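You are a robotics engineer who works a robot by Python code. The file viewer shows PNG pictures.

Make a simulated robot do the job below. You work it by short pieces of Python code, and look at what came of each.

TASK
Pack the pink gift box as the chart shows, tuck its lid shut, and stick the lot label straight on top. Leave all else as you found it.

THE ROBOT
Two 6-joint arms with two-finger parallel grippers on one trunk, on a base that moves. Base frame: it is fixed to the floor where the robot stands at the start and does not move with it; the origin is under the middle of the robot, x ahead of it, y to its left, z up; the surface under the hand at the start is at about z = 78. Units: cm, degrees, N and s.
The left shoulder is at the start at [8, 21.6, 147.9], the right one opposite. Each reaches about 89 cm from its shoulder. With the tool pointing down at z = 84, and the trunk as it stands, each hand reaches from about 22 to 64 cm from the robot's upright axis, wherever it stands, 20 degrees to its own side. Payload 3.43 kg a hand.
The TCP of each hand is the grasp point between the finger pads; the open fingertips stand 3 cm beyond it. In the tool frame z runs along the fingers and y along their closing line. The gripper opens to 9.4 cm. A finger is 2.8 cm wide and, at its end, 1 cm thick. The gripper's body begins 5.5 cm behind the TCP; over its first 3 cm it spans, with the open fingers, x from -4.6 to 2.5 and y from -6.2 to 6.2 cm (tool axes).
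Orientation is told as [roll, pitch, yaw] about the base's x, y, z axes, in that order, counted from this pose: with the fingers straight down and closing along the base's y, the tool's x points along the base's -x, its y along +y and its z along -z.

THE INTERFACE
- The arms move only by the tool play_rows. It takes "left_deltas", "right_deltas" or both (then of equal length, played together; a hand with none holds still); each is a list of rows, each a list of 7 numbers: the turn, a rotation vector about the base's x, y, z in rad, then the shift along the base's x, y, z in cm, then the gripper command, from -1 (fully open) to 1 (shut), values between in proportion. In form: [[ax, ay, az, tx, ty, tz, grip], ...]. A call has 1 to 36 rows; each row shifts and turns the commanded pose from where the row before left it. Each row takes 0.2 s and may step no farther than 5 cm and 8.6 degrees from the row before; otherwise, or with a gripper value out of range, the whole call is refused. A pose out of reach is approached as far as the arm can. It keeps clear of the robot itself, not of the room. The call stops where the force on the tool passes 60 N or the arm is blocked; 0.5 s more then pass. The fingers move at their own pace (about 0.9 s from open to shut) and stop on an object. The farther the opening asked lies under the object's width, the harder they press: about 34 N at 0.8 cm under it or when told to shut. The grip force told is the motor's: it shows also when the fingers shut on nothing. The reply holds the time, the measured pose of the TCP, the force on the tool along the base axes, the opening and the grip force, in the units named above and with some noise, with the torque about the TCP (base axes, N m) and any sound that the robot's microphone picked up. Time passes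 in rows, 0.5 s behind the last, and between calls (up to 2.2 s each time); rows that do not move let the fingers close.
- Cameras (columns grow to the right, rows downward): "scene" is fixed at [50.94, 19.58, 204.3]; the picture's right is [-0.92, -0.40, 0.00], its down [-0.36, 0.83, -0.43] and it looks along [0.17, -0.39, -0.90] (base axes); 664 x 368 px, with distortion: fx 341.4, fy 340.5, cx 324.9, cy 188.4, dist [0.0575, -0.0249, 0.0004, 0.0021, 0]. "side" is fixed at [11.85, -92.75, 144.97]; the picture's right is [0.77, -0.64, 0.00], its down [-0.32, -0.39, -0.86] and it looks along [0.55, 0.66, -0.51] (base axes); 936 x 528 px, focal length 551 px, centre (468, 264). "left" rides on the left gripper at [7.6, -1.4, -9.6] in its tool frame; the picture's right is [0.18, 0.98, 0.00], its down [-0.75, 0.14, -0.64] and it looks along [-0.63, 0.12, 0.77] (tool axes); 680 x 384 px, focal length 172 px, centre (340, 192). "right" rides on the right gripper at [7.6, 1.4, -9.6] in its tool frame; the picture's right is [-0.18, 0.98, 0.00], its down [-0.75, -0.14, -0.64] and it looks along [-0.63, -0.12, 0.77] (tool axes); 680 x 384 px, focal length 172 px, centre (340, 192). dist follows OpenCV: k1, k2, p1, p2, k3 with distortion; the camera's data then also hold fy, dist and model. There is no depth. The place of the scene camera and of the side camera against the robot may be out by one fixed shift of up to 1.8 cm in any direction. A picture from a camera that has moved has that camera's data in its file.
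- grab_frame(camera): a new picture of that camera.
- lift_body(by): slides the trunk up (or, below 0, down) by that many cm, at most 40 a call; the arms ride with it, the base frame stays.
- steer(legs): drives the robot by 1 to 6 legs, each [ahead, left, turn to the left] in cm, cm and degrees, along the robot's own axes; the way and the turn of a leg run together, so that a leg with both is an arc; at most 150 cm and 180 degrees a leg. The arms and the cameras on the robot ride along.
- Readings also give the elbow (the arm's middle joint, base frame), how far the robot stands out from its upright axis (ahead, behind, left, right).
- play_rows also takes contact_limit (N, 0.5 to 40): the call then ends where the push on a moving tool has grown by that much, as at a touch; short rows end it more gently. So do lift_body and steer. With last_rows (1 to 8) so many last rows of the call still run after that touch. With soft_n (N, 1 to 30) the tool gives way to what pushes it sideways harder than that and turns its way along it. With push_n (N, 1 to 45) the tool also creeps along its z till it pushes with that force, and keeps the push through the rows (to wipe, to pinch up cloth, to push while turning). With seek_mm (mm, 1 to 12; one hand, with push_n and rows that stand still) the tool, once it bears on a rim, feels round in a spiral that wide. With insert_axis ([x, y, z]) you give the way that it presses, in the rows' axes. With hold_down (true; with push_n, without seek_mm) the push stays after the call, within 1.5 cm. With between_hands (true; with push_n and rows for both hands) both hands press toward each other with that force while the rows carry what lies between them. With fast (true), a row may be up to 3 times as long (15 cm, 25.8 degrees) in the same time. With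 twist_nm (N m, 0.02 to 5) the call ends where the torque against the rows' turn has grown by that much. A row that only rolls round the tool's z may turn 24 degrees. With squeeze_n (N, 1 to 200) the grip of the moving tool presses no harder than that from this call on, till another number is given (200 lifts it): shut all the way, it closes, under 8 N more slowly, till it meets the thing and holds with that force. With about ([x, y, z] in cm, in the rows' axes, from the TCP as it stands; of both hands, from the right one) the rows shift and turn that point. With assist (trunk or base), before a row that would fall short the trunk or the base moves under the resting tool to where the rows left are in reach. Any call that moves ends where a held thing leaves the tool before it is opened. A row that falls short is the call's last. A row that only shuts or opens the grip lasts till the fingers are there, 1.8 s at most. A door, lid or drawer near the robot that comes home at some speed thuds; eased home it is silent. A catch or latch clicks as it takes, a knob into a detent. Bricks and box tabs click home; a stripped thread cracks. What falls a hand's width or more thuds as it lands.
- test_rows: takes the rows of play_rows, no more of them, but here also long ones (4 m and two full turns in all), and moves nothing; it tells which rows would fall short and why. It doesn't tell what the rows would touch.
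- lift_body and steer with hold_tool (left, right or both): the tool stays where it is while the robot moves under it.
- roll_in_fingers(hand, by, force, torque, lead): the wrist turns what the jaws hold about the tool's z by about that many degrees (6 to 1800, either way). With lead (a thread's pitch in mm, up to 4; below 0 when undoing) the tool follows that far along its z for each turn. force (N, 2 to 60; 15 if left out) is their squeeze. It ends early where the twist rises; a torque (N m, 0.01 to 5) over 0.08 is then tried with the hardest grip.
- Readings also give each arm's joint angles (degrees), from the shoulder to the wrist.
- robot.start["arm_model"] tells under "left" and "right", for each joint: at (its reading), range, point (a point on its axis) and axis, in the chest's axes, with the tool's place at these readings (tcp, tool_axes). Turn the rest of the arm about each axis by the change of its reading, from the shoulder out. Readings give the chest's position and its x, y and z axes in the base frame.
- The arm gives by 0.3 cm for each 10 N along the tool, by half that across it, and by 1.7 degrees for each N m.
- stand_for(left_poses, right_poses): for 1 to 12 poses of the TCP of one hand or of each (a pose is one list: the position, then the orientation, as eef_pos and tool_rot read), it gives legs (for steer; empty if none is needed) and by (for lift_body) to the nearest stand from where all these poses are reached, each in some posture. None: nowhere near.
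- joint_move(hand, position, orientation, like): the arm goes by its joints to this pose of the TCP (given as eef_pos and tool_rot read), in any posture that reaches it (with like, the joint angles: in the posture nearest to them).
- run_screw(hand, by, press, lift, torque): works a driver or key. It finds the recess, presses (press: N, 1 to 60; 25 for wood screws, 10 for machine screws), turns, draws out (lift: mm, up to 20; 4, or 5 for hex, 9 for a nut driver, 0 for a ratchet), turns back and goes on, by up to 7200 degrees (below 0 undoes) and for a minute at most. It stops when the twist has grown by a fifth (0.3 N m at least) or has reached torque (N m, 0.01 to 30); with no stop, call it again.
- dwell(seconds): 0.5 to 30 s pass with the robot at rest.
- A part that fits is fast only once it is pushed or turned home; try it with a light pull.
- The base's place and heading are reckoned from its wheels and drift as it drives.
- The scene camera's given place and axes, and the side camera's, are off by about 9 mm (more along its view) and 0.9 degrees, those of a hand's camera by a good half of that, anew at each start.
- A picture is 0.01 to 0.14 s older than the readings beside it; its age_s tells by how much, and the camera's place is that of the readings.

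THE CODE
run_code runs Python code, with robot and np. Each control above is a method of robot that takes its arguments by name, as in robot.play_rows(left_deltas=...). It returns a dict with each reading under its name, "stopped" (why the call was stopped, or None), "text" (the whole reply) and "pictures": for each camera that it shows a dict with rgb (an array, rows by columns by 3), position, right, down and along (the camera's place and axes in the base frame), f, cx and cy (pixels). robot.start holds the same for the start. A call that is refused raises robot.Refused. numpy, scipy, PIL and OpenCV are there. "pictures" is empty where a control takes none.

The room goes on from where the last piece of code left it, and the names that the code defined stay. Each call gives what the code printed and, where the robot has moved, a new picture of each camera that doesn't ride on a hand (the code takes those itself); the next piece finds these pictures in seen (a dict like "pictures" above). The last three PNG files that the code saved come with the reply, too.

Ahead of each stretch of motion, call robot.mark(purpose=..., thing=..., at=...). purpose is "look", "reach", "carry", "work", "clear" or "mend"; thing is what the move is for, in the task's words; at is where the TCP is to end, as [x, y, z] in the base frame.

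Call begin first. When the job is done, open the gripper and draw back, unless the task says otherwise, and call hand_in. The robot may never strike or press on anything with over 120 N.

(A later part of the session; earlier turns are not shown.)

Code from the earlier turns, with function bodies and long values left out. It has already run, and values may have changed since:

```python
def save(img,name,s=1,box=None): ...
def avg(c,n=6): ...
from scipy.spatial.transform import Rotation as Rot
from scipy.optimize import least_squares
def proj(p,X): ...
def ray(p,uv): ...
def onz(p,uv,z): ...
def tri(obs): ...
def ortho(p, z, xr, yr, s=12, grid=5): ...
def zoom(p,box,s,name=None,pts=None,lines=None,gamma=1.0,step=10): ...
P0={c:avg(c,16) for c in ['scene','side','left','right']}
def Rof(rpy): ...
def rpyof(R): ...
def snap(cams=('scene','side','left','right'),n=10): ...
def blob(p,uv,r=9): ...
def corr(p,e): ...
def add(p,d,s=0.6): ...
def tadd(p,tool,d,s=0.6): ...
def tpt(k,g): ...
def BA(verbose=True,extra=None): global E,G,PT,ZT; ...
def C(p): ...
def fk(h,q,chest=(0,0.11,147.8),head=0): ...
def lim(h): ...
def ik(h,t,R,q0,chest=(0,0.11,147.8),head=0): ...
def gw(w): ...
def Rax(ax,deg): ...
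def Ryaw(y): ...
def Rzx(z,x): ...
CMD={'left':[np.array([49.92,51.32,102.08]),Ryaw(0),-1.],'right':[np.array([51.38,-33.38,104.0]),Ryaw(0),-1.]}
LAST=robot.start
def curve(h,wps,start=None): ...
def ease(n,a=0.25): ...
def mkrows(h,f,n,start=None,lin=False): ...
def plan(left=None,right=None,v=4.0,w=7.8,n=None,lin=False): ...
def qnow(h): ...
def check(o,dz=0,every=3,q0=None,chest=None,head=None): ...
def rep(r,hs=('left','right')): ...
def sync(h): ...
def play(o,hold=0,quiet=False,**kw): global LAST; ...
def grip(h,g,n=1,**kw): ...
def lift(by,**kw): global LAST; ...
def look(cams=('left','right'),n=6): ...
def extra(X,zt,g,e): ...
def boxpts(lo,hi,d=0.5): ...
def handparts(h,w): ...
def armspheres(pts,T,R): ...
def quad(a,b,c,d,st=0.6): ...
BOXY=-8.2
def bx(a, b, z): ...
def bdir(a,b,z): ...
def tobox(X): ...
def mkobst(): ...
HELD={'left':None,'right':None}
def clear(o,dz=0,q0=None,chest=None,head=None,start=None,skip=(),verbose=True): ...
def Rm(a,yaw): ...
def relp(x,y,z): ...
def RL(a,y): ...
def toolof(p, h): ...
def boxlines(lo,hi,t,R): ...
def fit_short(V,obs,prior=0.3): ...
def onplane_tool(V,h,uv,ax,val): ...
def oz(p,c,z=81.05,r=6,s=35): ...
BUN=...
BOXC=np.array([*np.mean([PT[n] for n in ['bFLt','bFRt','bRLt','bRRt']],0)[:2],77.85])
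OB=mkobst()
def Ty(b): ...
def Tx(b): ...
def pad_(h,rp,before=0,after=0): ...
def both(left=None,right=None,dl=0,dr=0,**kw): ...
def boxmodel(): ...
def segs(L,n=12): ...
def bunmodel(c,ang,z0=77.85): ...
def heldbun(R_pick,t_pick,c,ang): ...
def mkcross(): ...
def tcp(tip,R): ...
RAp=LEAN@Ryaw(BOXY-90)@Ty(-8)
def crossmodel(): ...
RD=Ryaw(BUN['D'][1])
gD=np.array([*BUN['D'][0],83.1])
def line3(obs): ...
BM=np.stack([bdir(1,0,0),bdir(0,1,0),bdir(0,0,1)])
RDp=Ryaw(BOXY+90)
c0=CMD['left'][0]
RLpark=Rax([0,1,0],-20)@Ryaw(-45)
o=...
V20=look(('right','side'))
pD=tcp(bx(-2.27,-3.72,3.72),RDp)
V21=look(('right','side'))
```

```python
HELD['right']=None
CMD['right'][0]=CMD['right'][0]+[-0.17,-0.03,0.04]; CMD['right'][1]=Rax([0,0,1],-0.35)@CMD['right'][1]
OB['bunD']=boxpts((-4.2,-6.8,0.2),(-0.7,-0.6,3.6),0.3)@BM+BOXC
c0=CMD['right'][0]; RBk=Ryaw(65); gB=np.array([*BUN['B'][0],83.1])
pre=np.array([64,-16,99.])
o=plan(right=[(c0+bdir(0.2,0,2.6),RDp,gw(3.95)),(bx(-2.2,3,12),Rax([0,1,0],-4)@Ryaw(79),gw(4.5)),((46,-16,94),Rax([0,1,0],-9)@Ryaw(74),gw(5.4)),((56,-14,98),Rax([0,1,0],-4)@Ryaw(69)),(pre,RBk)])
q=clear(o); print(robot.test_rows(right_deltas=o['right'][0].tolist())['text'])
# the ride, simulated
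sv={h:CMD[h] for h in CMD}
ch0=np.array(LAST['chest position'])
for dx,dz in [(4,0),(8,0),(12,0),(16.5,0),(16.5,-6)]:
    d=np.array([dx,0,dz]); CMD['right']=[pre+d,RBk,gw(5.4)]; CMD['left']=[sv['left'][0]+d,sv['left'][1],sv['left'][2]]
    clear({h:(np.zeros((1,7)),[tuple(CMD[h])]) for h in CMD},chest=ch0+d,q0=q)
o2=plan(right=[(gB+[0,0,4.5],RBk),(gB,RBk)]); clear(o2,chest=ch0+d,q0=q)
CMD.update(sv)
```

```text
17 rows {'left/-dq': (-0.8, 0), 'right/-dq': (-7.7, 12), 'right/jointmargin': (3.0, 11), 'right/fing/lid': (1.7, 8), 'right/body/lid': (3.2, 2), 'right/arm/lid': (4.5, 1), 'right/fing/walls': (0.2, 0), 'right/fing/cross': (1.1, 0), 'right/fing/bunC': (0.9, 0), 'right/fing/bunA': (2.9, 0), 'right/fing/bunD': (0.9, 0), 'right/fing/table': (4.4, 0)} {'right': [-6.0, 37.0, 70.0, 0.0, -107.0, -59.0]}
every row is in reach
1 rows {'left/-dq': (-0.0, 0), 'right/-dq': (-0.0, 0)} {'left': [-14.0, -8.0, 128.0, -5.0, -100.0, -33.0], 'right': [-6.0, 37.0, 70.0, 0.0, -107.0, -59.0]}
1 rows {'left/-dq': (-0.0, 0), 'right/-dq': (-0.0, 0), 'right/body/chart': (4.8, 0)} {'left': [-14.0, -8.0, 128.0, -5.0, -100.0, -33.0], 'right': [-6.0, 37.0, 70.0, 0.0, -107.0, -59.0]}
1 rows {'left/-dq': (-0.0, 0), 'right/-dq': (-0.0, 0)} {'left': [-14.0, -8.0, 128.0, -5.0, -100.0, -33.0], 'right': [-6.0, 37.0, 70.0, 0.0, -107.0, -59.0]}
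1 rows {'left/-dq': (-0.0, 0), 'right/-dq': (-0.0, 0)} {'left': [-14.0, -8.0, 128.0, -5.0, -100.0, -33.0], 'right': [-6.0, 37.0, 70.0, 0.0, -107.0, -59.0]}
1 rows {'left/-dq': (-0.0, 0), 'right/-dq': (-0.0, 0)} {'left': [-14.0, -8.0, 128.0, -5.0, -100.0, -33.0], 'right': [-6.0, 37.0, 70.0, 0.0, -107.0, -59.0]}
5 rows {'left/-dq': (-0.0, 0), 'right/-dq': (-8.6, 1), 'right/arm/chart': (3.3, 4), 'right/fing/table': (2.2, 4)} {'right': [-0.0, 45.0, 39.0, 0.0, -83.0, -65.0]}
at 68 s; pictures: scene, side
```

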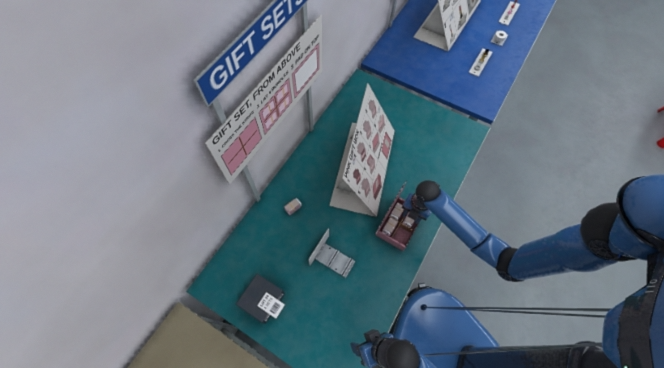

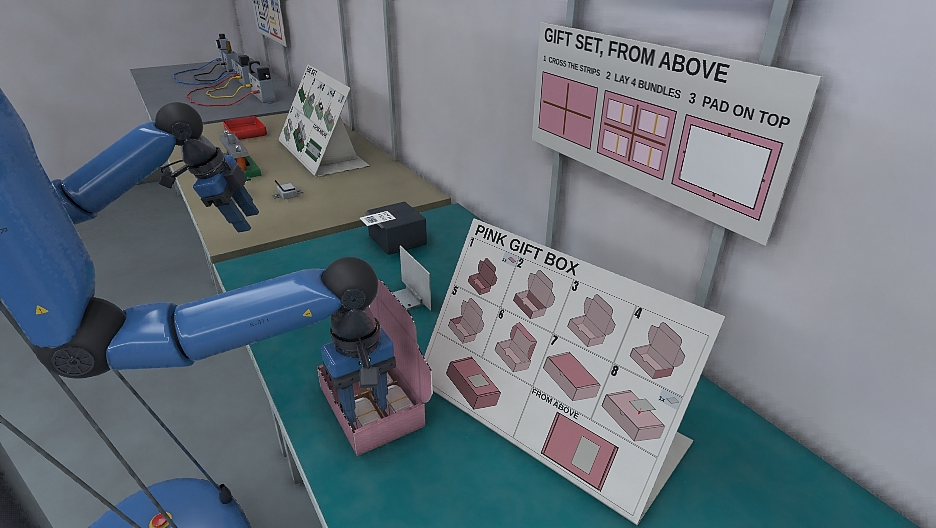

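```python
pre=np.array([64.5,-16,99.])
o=plan(right=[(c0+bdir(0.2,0,2.6),RDp,gw(3.95)),(bx(-2.4,3,12),Rax([0,1,0],-4)@Ryaw(79),gw(4.5)),((45,-15,94),Rax([0,1,0],-10)@Ryaw(74),gw(5.4)),((56,-13.5,98),Rax([0,1,0],-5)@Ryaw(69)),(pre,RBk)])
clear(o)
robot.mark(purpose='reach',thing='last bundle',at=gB.tolist())
r=play(o)
def drive(legs,**kw):
    global LAST
    b0=np.array(LAST['robot x, y, heading']); r=robot.steer(legs=legs,**kw); LAST=r; b1=np.array(r['robot x, y, heading'])
    Rz=Rax([0,0,1],b1[2]-b0[2]+1e-9)
    for h in CMD:
        if kw.get('hold_tool') not in (h,'both'):
            CMD[h][0]=Rz@(CMD[h][0]-[b0[0],b0[1],0])+[b1[0],b1[1],0]; CMD[h][1]=Rz@CMD[h][1]
    rep(r); return r
r=drive([[15.5,0,0]])
r=lift(-6)
V22=look(('right','side','scene'))
zoom(C(V22['right']),(240,20,440,200),6,'a.png',gamma=0.8,lines=bunmodel(*BUN['B'])); zoom(C(V22['side']),(290,280,460,465),6,'b.png'); save(V22['right']['rgb'],'c.png',2)
```

```text
18 rows {'left/-dq': (-0.8, 0), 'right/-dq': (-7.8, 6), 'right/jointmargin': (3.7, 12), 'right/fing/lid': (3.0, 8), 'right/body/lid': (3.2, 2), 'right/arm/lid': (4.5, 1), 'right/fing/walls': (0.2, 0), 'right/fing/cross': (1.1, 0), 'right/fing/bunC': (0.9, 0), 'right/fing/bunA': (2.9, 0), 'right/fing/bunD': (0.9, 0), 'right/fing/table': (4.4, 0)} {'right': [-6.0, 38.0, 68.0, 0.0, -107.0, -59.0]}
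t 72.0 stopped None chest [-0.03, 0.0, 140.05] base [0.06, 0.02, -0.0]
right [64.59, -15.95, 98.99] [0.2, 0.4, 65.3] dpos [ 0.09  0.05 -0.01] drot [-0.28  0.35  0.3 ] F [-0.4, 0.0, -0.3] T [0.02, 0.0, -0.02] w 5.44 0.1 q [-5.7, 38.4, 0.0, 68.5, -0.3, -107.2, -59.7]
["right joints allow a turn about the tool's z of: [230.0, -110.0]"]
t 74.2 stopped None chest [15.47, 0.05, 139.99] base [15.3, 0.02, -0.1]
left [57.23, 14.95, 97.07] [14.5, -14.2, -46.7] dpos [-0.04  0.02  0.07] drot [-0.1  -0.19  0.2 ] F [0.4, -0.4, 0.3] T [-0.01, 0.02, -0.01] w 4.01 0.1 q [-13.8, -8.7, 0.0, 128.8, -4.8, -100.4, -32.7]
right [79.76, -16.34, 99.09] [0.0, 0.3, 65.1] dpos [ 0.05 -0.23  0.09] drot [-0.27  0.13  0.2 ] F [0.5, -0.3, -0.2] T [-0.04, -0.02, 0.06] w 5.44 0.0 q [-5.7, 38.4, 0.0, 68.5, -0.3, -107.2, -59.7]
t 75.5 stopped None chest [15.49, -0.03, 134.07] base [15.32, 0.02, -0.1]
left [57.44, 14.9, 91.09] [14.4, -14.2, -46.7] dpos [ 0.17 -0.03  0.09] drot [-0.17 -0.12  0.17] F [-1.0, 0.8, -0.2] T [0.0, 0.02, -0.03] w 4.01 0.1 q [-13.8, -8.6, 0.0, 128.7, -4.8, -100.4, -32.7]
right [80.03, -16.21, 93.18] [0.0, 0.3, 65.1] dpos [ 0.32 -0.1   0.18] drot [-0.27  0.13  0.2 ] F [0.4, 0.4, -0.3] T [0.04, -0.01, -0.01] w 5.44 0.0 q [-5.7, 38.4, 0.0, 68.6, -0.3, -107.2, -59.7]
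at 76 s; pictures: scene, side, a.png, b.png, c.png
```

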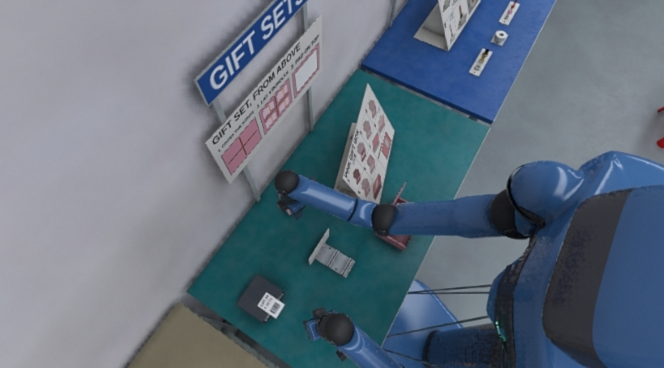

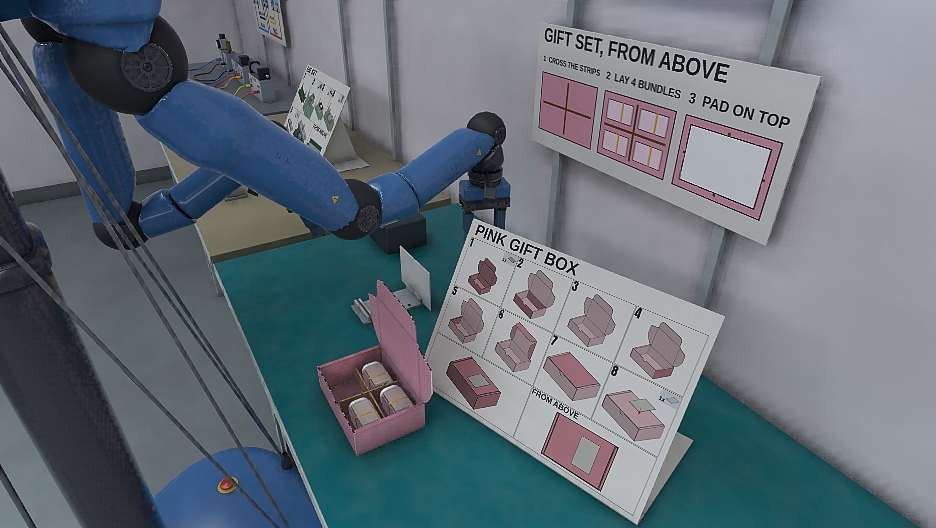

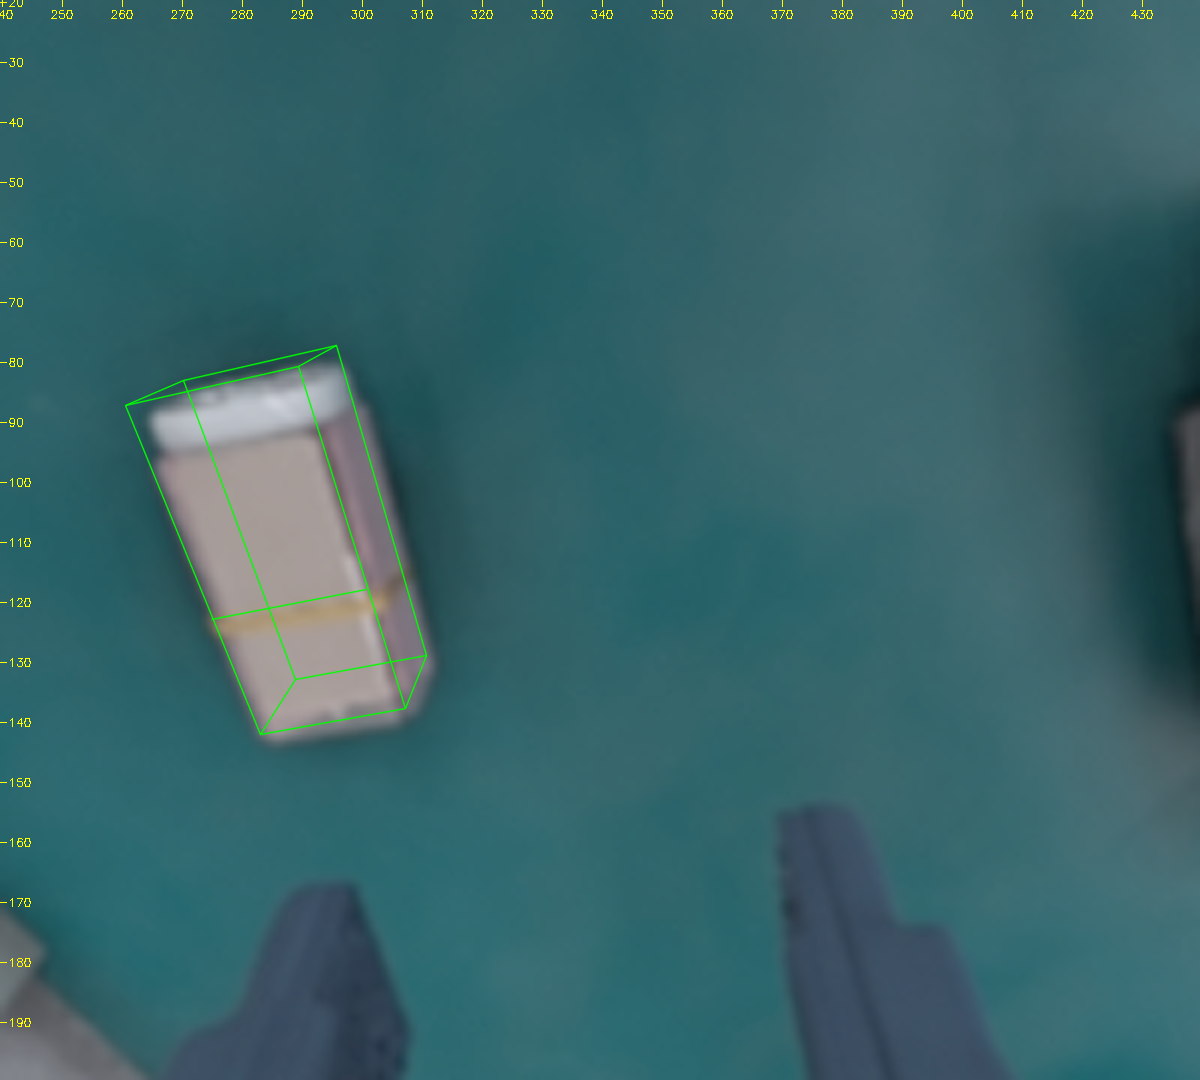

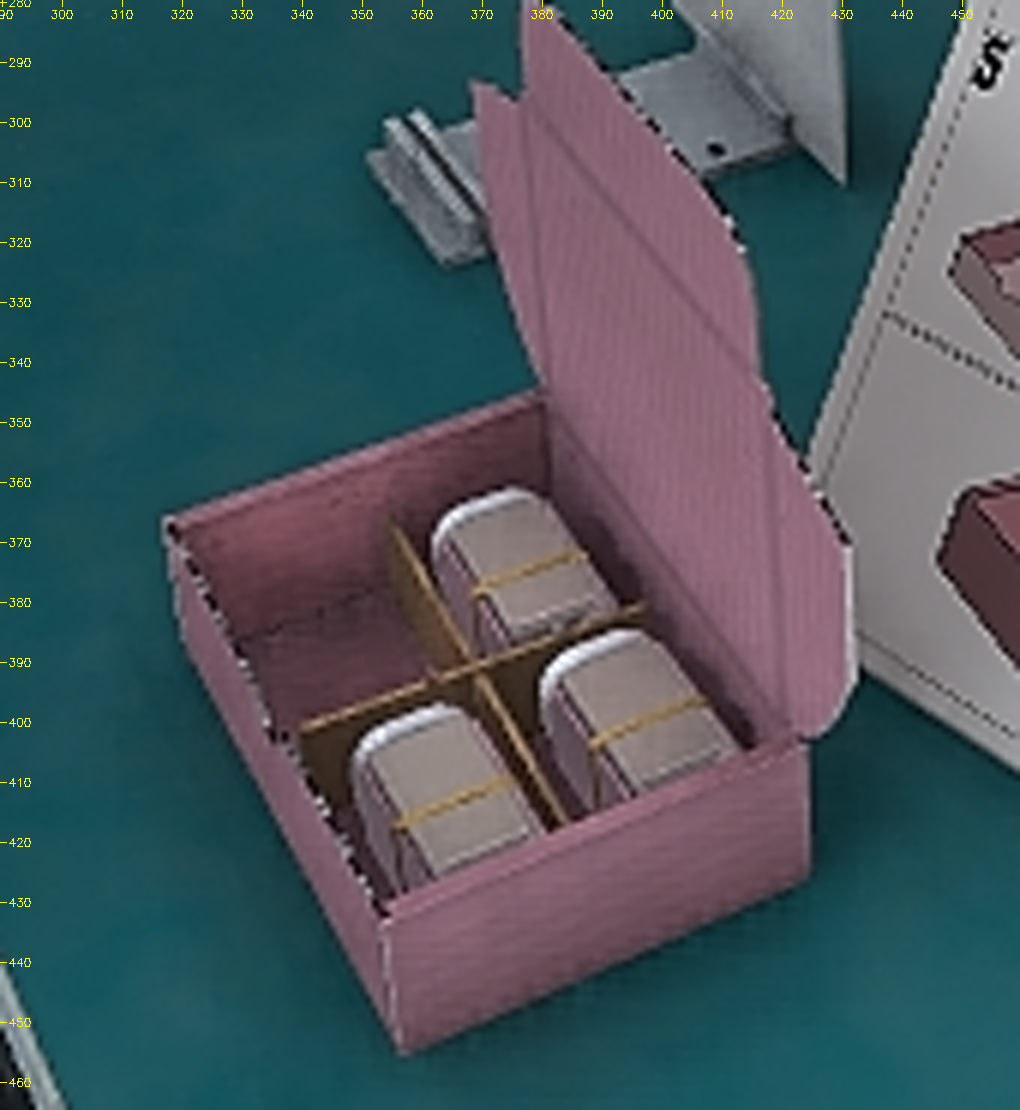

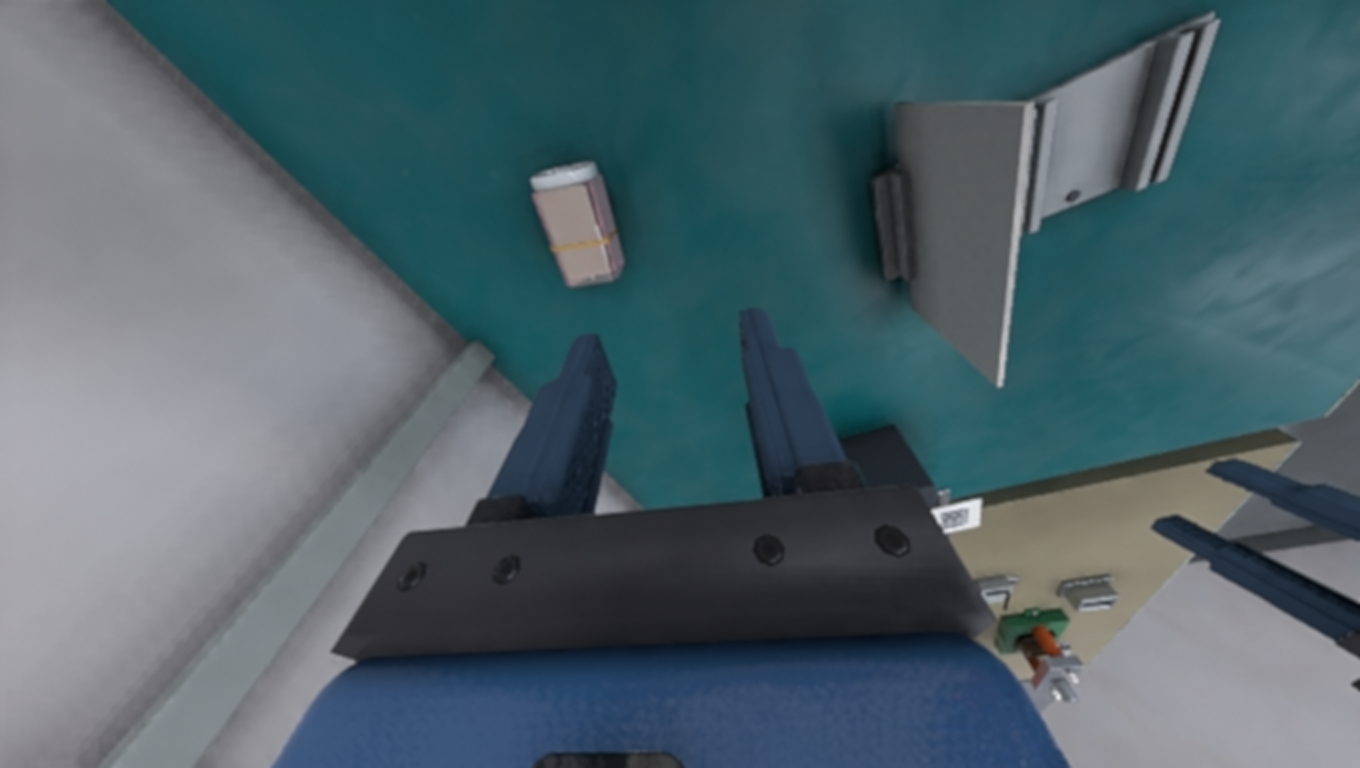

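```python
CMD['right'][0]=CMD['right'][0]+[0.2,-0.12,0.1]; CMD['right'][1]=Rax([0,0,1],0.2)@CMD['right'][1]
BUN['B']=(np.array([83.67,-21.22]),-115.); gB=np.array([*BUN['B'][0],83.1])
o=plan(right=[(gB+[-0.2,0.3,4.2],RBk,gw(5.3)),(gB,RBk,gw(4.8))],v=2.6); clear(o)
robot.mark(purpose='reach',thing='last bundle',at=gB.tolist())
r=play(o); r=grip('right',1.0)
V23=look(('right',))
zoom(C(V23['right']),(280,90,400,220),8,'a.png',gamma=0.8)
sd=C(V22['side'])
def fitbox(obs,z=5.05,ZT0=77.85):
    # obs: list of (picture, (a,b,z), uv)
    def f(x):
        c,s=np.cos(np.radians(x[2])),np.sin(np.radians(x[2]))
        return np.concatenate([proj(p,np.array([x[0]+a*c-b*s,x[1]+a*s+b*c,ZT0+z]))-uv for p,(a,b,z),uv in obs])
    s=least_squares(f,[BOXC[0],BOXC[1],BOXY]); print(s.x,s.fun.round(1)); return s.x
x0=fitbox([(C(P0['side']),(-5.68,-8.5,5.05),(356.3,432.5)),(C(P0['side']),(-5.68,8.5,5.05),(317.5,366.3)),(C(P0['side']),(5.68,-8.5,5.05),(425.3,402.5)),(C(P0['side']),(-5.68,-8.4,0),(358.5,454.8)),(C(P0['side']),(5.68,-8.4,0),(426.5,424.5))])
x1=fitbox([(sd,(-5.68,-8.5,5.05),(354.3,433)),(sd,(-5.68,8.5,5.05),(317,366.6)),(sd,(5.68,-8.5,5.05),(423.7,403.5)),(sd,(-5.68,-8.4,0),(356.8,455.4)),(sd,(5.68,-8.4,0),(424.8,425.4))])
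print(x1-x0)
```

```text
7 rows {'left/-dq': (-0.2, 0), 'right/-dq': (-7.0, 2), 'right/arm/chart': (4.1, 6), 'right/fing/table': (2.2, 6)} {'right': [-0.0, 49.0, 31.0, 0.0, -80.0, -65.0]}
t 78.1 stopped None chest [15.51, -0.03, 134.06] base [15.32, 0.02, -0.1]
right [83.74, -21.32, 83.03] [0.0, 0.5, 65.1] dpos [ 0.07 -0.1  -0.07] drot [-0.45  0.21  0.1 ] F [-0.6, 0.1, -0.2] T [0.01, 0.01, -0.04] w 4.81 0.0 q [-0.6, 48.9, 0.0, 30.7, -0.4, -79.8, -64.5]
["right joints allow a turn about the tool's z of: [230.0, -100.0]"]
t 79.6 stopped None chest [15.49, -0.02, 134.06] base [15.32, 0.02, -0.1]
right [83.76, -21.33, 83.04] [0.0, 0.5, 65.1] dpos [ 0.09 -0.11 -0.06] drot [-0.45  0.21  0.1 ] F [0.0, -0.3, 1.1] T [-0.01, 0.06, 0.0] w 3.45 12.7 q [-0.6, 49.2, 0.0, 30.3, -0.4, -79.7, -64.5]
["right joints allow a turn about the tool's z of: [230.0, -100.0]"]
[ 42.64 -31.13  -8.03] [ 0.1 -0.1  0.2 -0.5 -0.5 -0.1  1.   0.4 -0.8  0.3]
[ 42.43 -31.1   -8.61] [ 0.1 -0.  -0.1 -0.7 -0.3 -0.1  0.8  0.4 -0.5  0.4]
[-0.2   0.02 -0.58]
at 80 s; pictures: scene, side, a.png
```

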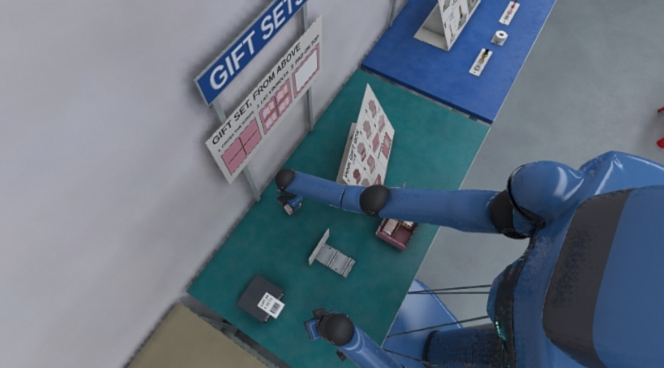

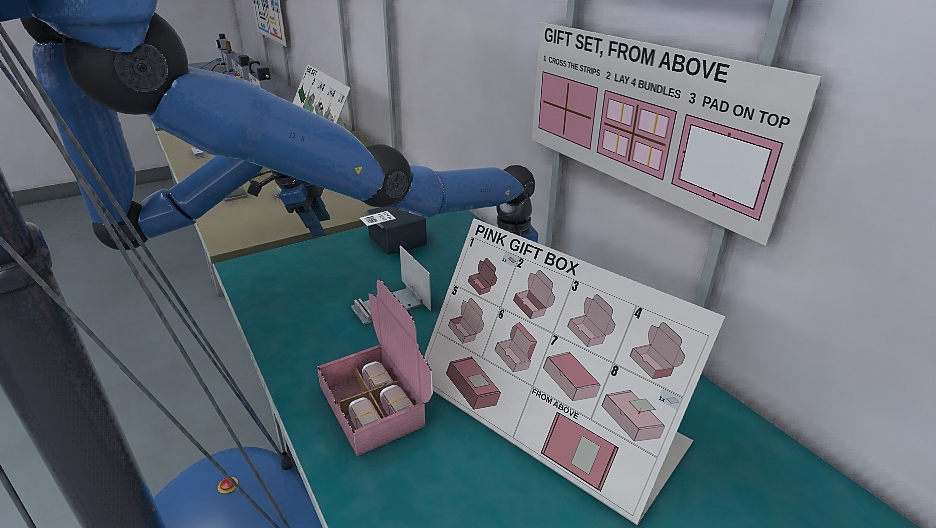

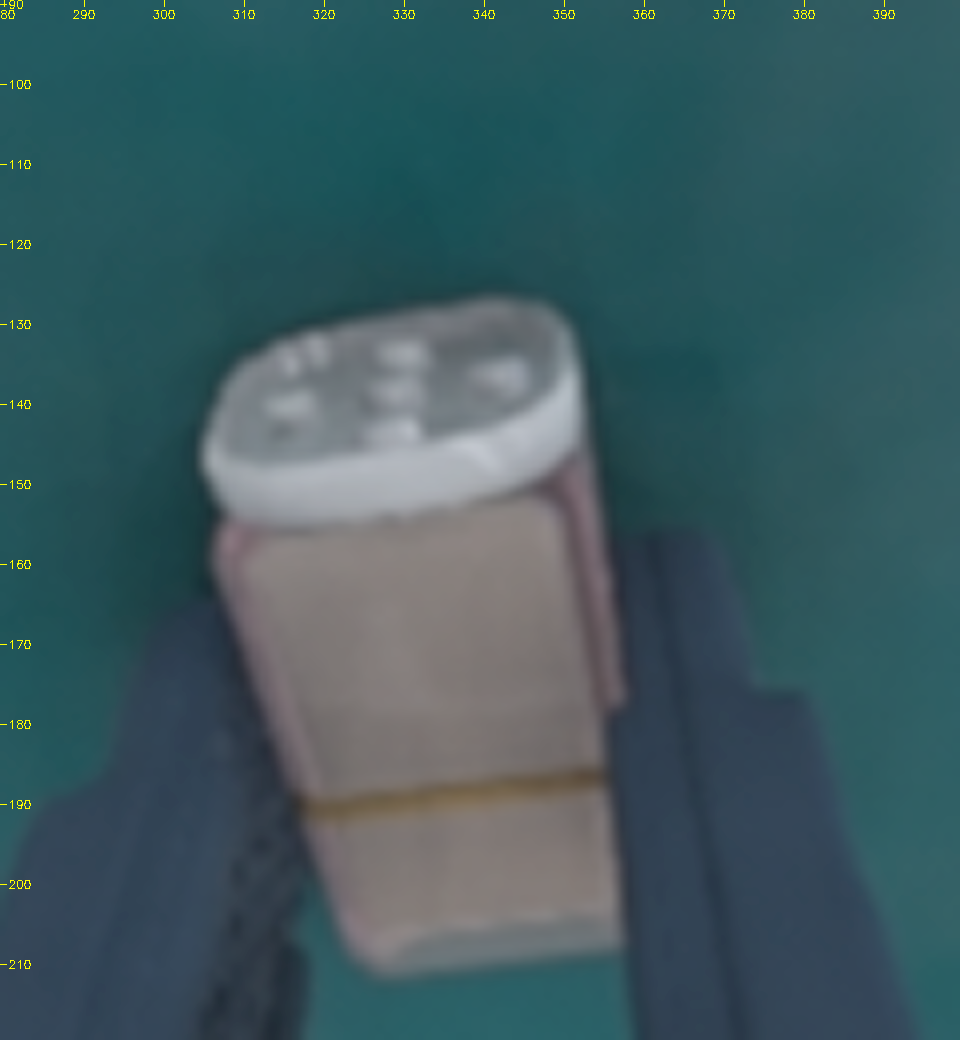

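```python
CMD['right'][0]=CMD['right'][0]+[0.07,-0.1,-0.05]; CMD['right'][1]=Rot.from_rotvec(np.radians([-0.35,0.2,0.1])).as_matrix()@CMD['right'][1]
BOXC=np.array([42.44,-31.15,77.85]); BOXY=-8.7
def allobst():
    global OB,BM
    OB=mkobst(); OB['cross']=mkcross(); BM=np.stack([bdir(1,0,0),bdir(0,1,0),bdir(0,0,1)])
    OB['bunC']=boxpts((1.4,-6.7,0.2),(4.9,-0.5,3.6),0.3)@BM+BOXC; OB['bunA']=boxpts((1.0,0.3,0.2),(4.5,6.5,3.6),0.3)@BM+BOXC; OB['bunD']=boxpts((-4.0,-6.8,0.2),(-0.5,-0.6,3.6),0.3)@BM+BOXC
allobst()
HELD['right']=heldbun(RBk,CMD['right'][0],*BUN['B'])
up=np.array([76,-16,96.]); Rup=Rax([0,1,0],-6)@Ryaw(-5)
o=plan(right=[(gB+[-0.3,0.3,3.5],Ryaw(60)),((81,-18,92),Rax([0,1,0],-2)@Ryaw(32)),(up,Rup)])
q=clear(o)
sv={h:CMD[h] for h in CMD}; ch0=np.array(LAST['chest position'])
for f in (0.25,0.5,0.75,1):
    d=np.array([-15.3,6,0])*f; CMD['right']=[up+d,Rup,1.]; CMD['left']=[sv['left'][0]+d,sv['left'][1],sv['left'][2]]
    clear({h:(np.zeros((1,7)),[tuple(CMD[h])]) for h in CMD},chest=ch0+d,q0=q)
RBp=Ryaw(BOXY-90); pB=tcp(bx(-2.15,3.7,3.8),RBp)
wps=[((50,-11,93.5),Rax([0,1,0],-11)@Ryaw(-45)),((42,-17,90.5),Rax([0,1,0],-7)@Ryaw(-80)),(bx(-2.3,5.3,11.6),Rax([0,1,0],-2)@Ryaw(-96)),(pB+[0,0,4.0],RBp),(pB+[0,0,2.4],RBp)]
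o2=plan(right=wps); clear(o2,chest=ch0+d,q0=q)
CMD.update(sv)
```

```text
13 rows {'left/-dq': (-0.2, 0), 'right/-dq': (-8.5, 5), 'right/jointmargin': (2.3, 12), 'right/arm/chart': (4.2, 0), 'right/arm/lid': (4.6, 11), 'right/fing/table': (3.0, 0), 'right/held/table': (0.8, 0)} {'right': [-6.0, 30.0, 89.0, -1.0, -113.0, 11.0]}
1 rows {'left/-dq': (-0.0, 0), 'right/-dq': (-0.0, 0), 'right/jointmargin': (2.3, 0), 'right/held/pad': (4.5, 0)} {'left': [-14.0, -9.0, 129.0, -5.0, -100.0, -33.0], 'right': [-6.0, 30.0, 89.0, -1.0, -113.0, 11.0]}
1 rows {'left/-dq': (-0.0, 0), 'right/-dq': (-0.0, 0), 'right/jointmargin': (2.3, 0), 'right/held/pad': (3.2, 0)} {'left': [-14.0, -9.0, 129.0, -5.0, -100.0, -33.0], 'right': [-6.0, 30.0, 89.0, -1.0, -113.0, 11.0]}
1 rows {'left/-dq': (-0.0, 0), 'right/-dq': (-0.0, 0), 'right/jointmargin': (2.3, 0), 'right/held/pad': (3.6, 0)} {'left': [-14.0, -9.0, 129.0, -5.0, -100.0, -33.0], 'right': [-6.0, 30.0, 89.0, -1.0, -113.0, 11.0]}
1 rows {'left/-dq': (-0.0, 0), 'right/-dq': (-0.0, 0), 'right/jointmargin': (2.3, 0), 'right/held/pad': (4.5, 0)} {'left': [-14.0, -9.0, 129.0, -5.0, -100.0, -33.0], 'right': [-6.0, 30.0, 89.0, -1.0, -113.0, 11.0]}
18 rows {'left/-dq': (-0.0, 0), 'right/-ikerr': (-0.7, 15), 'right/-dq': (-7.5, 4), 'right/jointmargin': (0.0, 13), 'right/body/lid': (3.2, 17), 'right/held/lid': (4.5, 10), 'right/arm/lid': (4.4, 17), 'right/fing/walls': (2.6, 17), 'right/held/walls': (1.0, 16), 'right/held/pad': (4.7, 0), 'right/fing/cross': (3.0, 17), 'right/held/cross': (0.7, 17), 'right/fing/bunC': (4.5, 17), 'right/held/bunC': (2.0, 17), 'right/fing/bunA': (3.3, 17), 'right/held/bunA': (1.4, 17), 'right/fing/bunD': (3.9, 17), 'right/held/bunD': (1.2, 17), 'right/held/table': (3.9, 17)} {'right': [19.0, 1.0, 113.0, -0.0, -114.0, 79.0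]}
at 80 s; pictures: none, as the robot has not moved
```

```python
up=np.array([77,-16,96.]); Rup=Rax([0,1,0],-8)@Ryaw(-5)
o=plan(right=[(gB+[-0.3,0.3,3.5],Ryaw(60)),((81,-18,92),Rax([0,1,0],-3)@Ryaw(32)),(up,Rup)])
robot.mark(purpose='carry',thing='last bundle',at=pB.tolist())
r=play(o)
r=drive([[-17,6,0]])
wps=[((50,-11,93.5),Rax([0,1,0],-11)@Ryaw(-45)),((42,-17,90.5),Rax([0,1,0],-8)@Ryaw(-80)),(bx(-2.3,5.3,11.6),Rax([0,1,0],-4.5)@Ryaw(-96)),(pB+[0,0,3.9],Rax([0,1,0],-2)@RBp),(pB+[0,0,2.5],RBp)]
o2=plan(right=wps); clear(o2); print(robot.test_rows(right_deltas=o2['right'][0].tolist())['text'])
V24=look(('right',))
p=C(V24['right']); zoom(p,(0,0,680,384),2,'a.png',gamma=0.8,pts=[PT[n] for n in ['scr1','scr2','rkFL','rkFR','padTL','padTR','padBL','padBR']],step=50)
```

```text
t 82.6 stopped None chest [15.51, -0.01, 134.06] base [15.32, 0.02, -0.1]
right [76.85, -15.88, 96.01] [0.8, -8.1, -5.3] dpos [-0.15  0.12  0.01] drot [ 0.09 -0.14 -0.24] F [-0.2, 0.1, -0.7] T [-0.02, 0.01, 0.01] w 3.45 12.2 q [-6.7, 29.8, 0.0, 88.7, -1.1, -110.4, 11.3]
["right joints allow a turn about the tool's z of: [160.0, -180.0]"]
t 84.7 stopped None chest [-1.38, 6.0, 134.09] base [-1.46, 5.74, -0.4]
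left [40.4, 20.74, 91.09] [14.4, -14.2, -47.0] dpos [-0.16  0.31  0.09] drot [-0.17 -0.12  0.17] F [0.0, 0.1, 0.1] T [0.03, 0.0, 0.0] w 4.01 0.1 q [-13.8, -8.7, 0.0, 128.6, -4.8, -100.3, -32.7]
right [59.88, -10.03, 96.05] [0.7, -8.2, -5.4] dpos [-0.26  0.57  0.05] drot [-0.02 -0.23 -0.05] F [0.9, -0.7, 0.4] T [0.03, -0.02, 0.0] w 3.45 12.4 q [-6.7, 29.9, 0.0, 88.6, -1.1, -110.3, 11.2]
18 rows {'left/-dq': (-0.5, 0), 'right/-dq': (-7.6, 4), 'right/jointmargin': (0.3, 15), 'right/body/lid': (3.2, 17), 'right/held/lid': (4.5, 10), 'right/arm/lid': (4.4, 17), 'right/fing/walls': (2.6, 17), 'right/held/walls': (1.0, 16), 'right/fing/cross': (3.1, 17), 'right/held/cross': (0.8, 17), 'right/fing/bunC': (4.6, 17), 'right/held/bunC': (2.1, 17), 'right/fing/bunA': (3.4, 17), 'right/held/bunA': (1.4, 17), 'right/fing/bunD': (4.0, 17), 'right/held/bunD': (1.3, 17), 'right/held/table': (4.0, 17)} {'right': [18.0, 3.0, 111.0, -0.0, -114.0, 80.0]}
every row is in reach
at 85 s; pictures: scene, side, a.png
```

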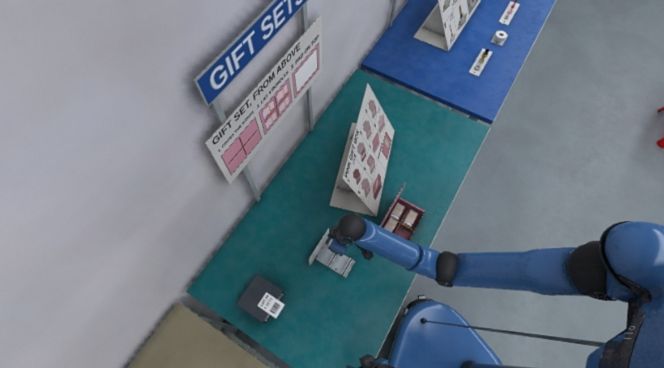

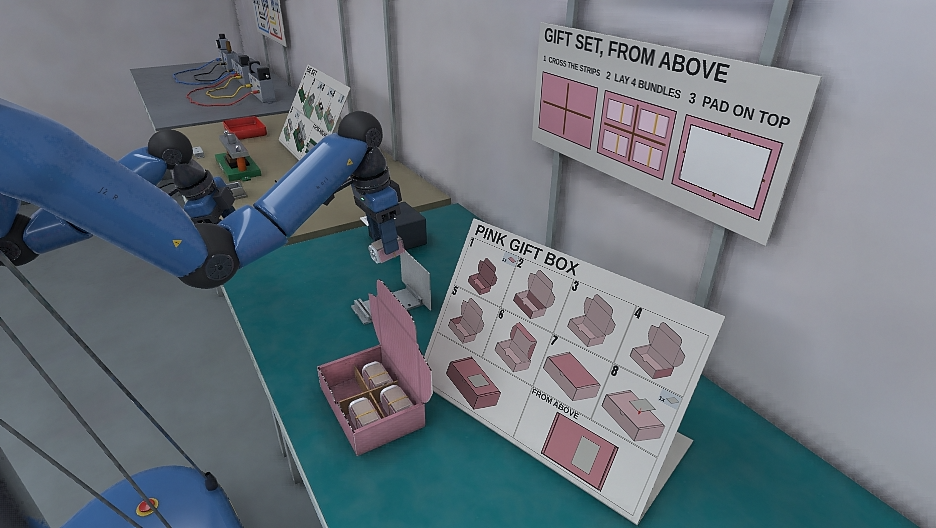

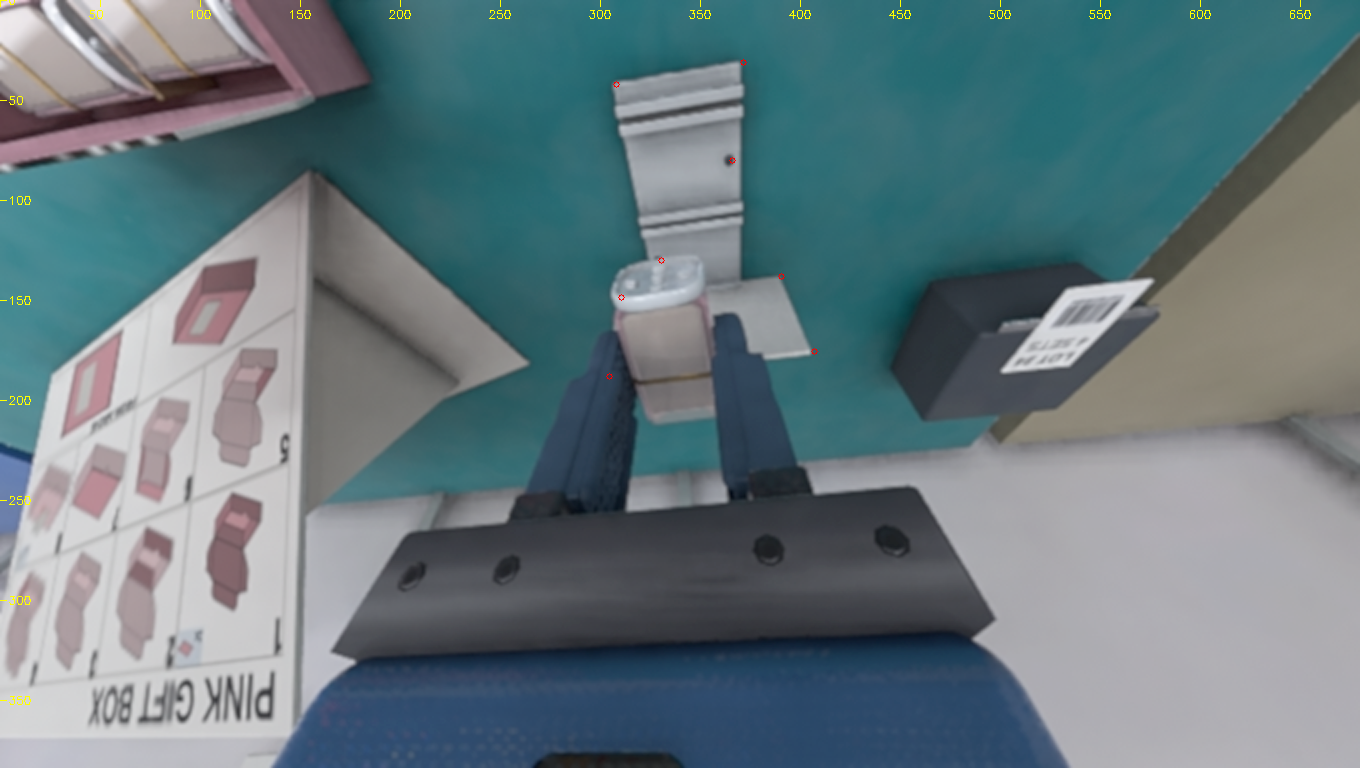

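```python
CMD['right'][0]=CMD['right'][0]+[-0.2,0.47,0.03]; CMD['right'][1]=Rax([0,1,0],-0.18)@CMD['right'][1]
CMD['left'][0]=CMD['left'][0]+[-0.1,0.3,0.08]; CMD['left'][1]=Rot.from_rotvec(np.radians([-0.15,-0.15,0.18])).as_matrix()@CMD['left'][1]
wps=[((50,-11,93.5),Rax([0,1,0],-11)@Ryaw(-45)),((42,-17,90.5),Rax([0,1,0],-8)@Ryaw(-80)),(bx(-2.3,5.3,11.6),Rax([0,1,0],-5)@Ryaw(-96)),(pB+[0,0,3.9],Rax([0,1,0],-3)@RBp),(pB+[0,0,2.5],RBp)]
r=play(plan(right=wps))
V25=look(('right','side'))
zoom(C(V25['right']),(170,20,480,250),4,'a.png',gamma=0.6,lines=segs(boxmodel()+crossmodel())); zoom(V25['right'],(230,60,440,250),6,'b.png',gamma=0.6)
```

```text
t 88.7 stopped None chest [-1.49, 6.06, 134.03] base [-1.43, 5.73, -0.4]
right [40.79, -27.24, 87.01] [0.0, -0.2, -98.8] dpos [-0.08 -0.07 -0.14] drot [-0.2   0.03 -0.1 ] F [0.3, -0.1, 0.1] T [0.0, 0.03, 0.01] w 3.45 12.5 q [18.1, 3.3, 0.0, 110.6, -0.2, -113.9, 80.2]
["right joints allow a turn about the tool's z of: [90.0, -250.0]"]
at 89 s; pictures: scene, side, a.png, b.png
```

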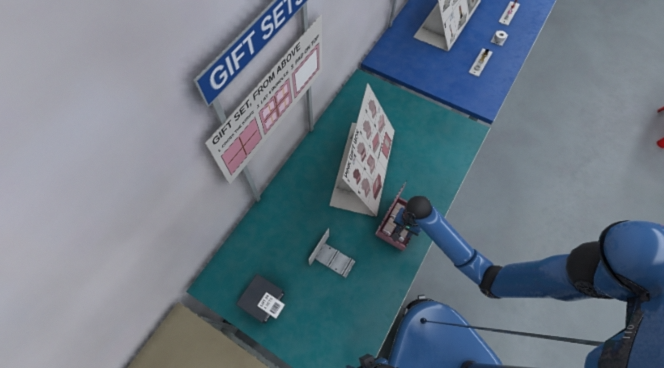

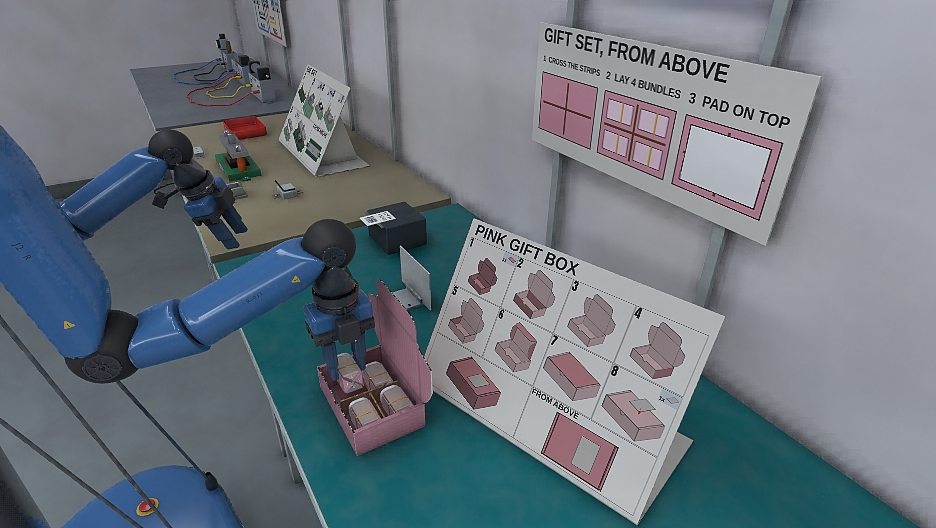

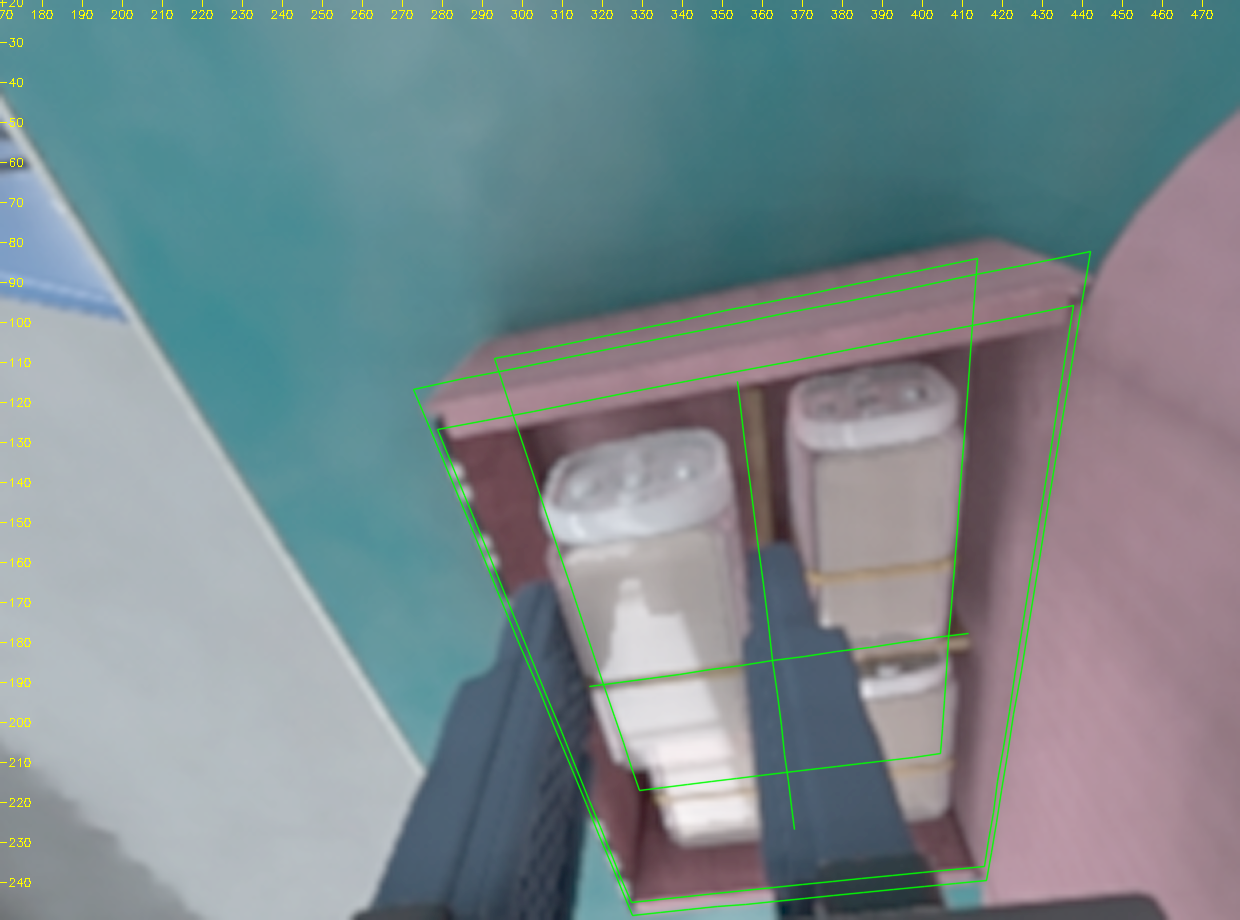

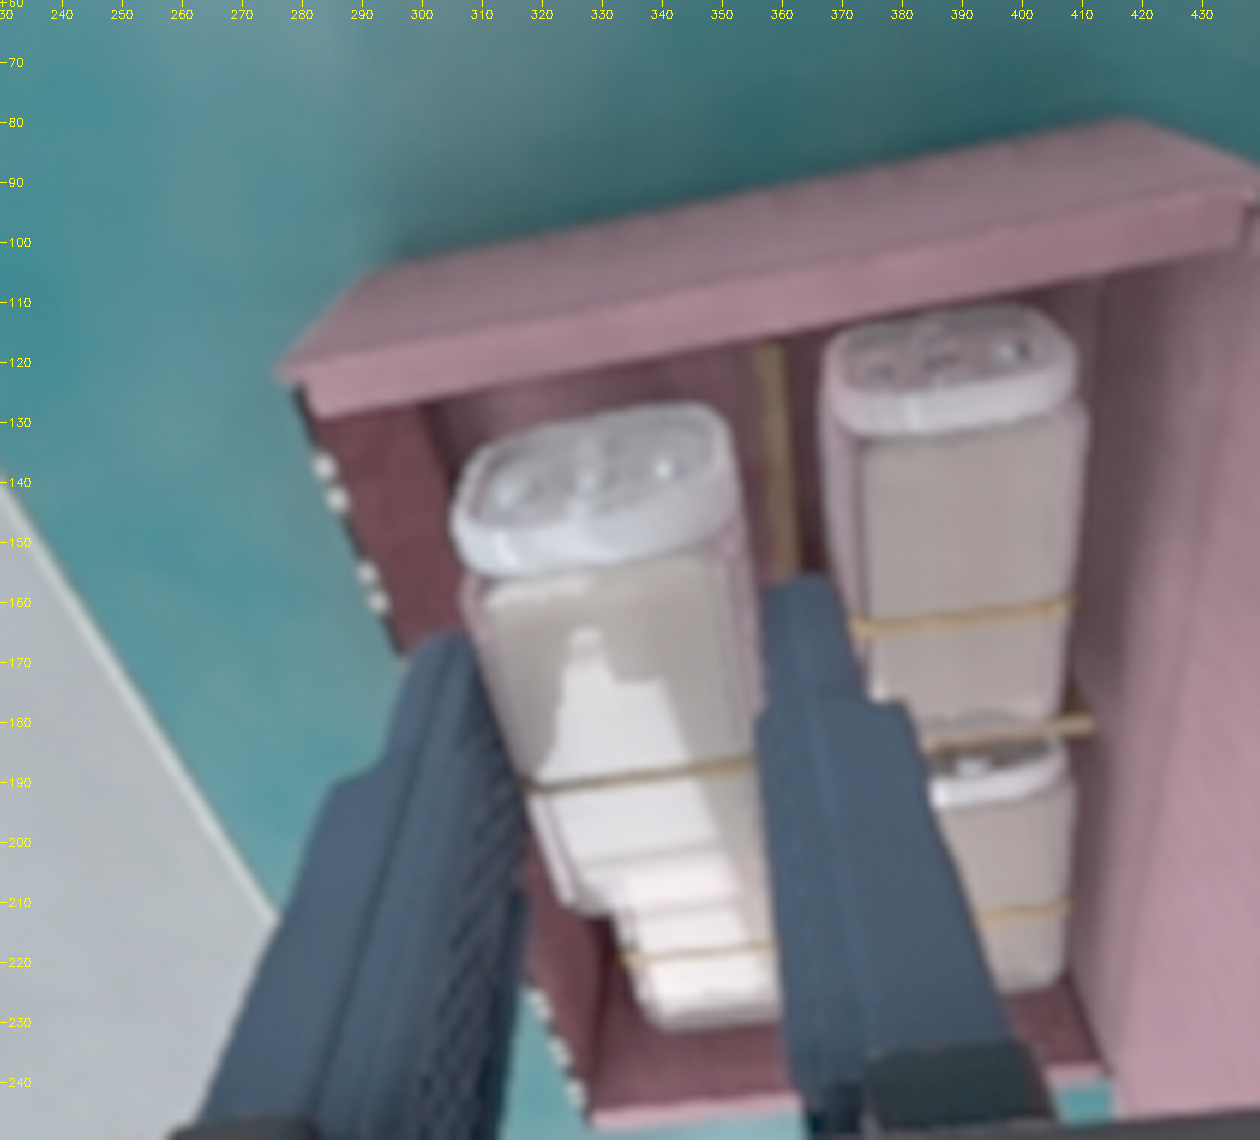

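```python
pB=tcp(bx(-1.9,3.5,3.92),RBp)
robot.mark(purpose='carry',thing='last bundle',at=pB.tolist())
r=play(plan(right=[(pB+[0,0,1.7],RBp),(pB,RBp)],v=0.7),contact_limit=3)
r=grip('right',gw(3.9))
V26=look(('right','side'))
zoom(C(V26['right']),(230,40,480,250),5,'a.png',gamma=0.6); zoom(C(V26['side']),(290,280,460,465),6,'b.png')
```

```text
t 90.5 stopped None chest [-1.5, 6.06, 134.03] base [-1.43, 5.73, -0.4]
right [41.05, -27.46, 84.69] [0.0, -0.2, -98.8] dpos [-0.04 -0.06 -0.08] drot [-0.2   0.03 -0.1 ] F [0.8, -0.1, -0.9] T [-0.02, 0.01, 0.0] w 3.45 12.1 q [18.3, 2.9, 0.0, 106.8, -0.2, -109.6, 80.0]
["right joints allow a turn about the tool's z of: [90.0, -250.0]"]
t 91.7 stopped None chest [-1.51, 6.07, 134.03] base [-1.43, 5.73, -0.4]
right [41.06, -27.46, 84.68] [0.0, -0.2, -98.8] dpos [-0.03 -0.06 -0.09] drot [-0.2   0.03 -0.1 ] F [-0.1, 0.6, 1.3] T [0.01, -0.02, 0.0] w 4.42 0.0 q [18.3, 2.9, 0.0, 106.8, -0.2, -109.6, 80.1]
["right joints allow a turn about the tool's z of: [90.0, -250.0]"]
at 92 s; pictures: scene, side, a.png, b.png
```

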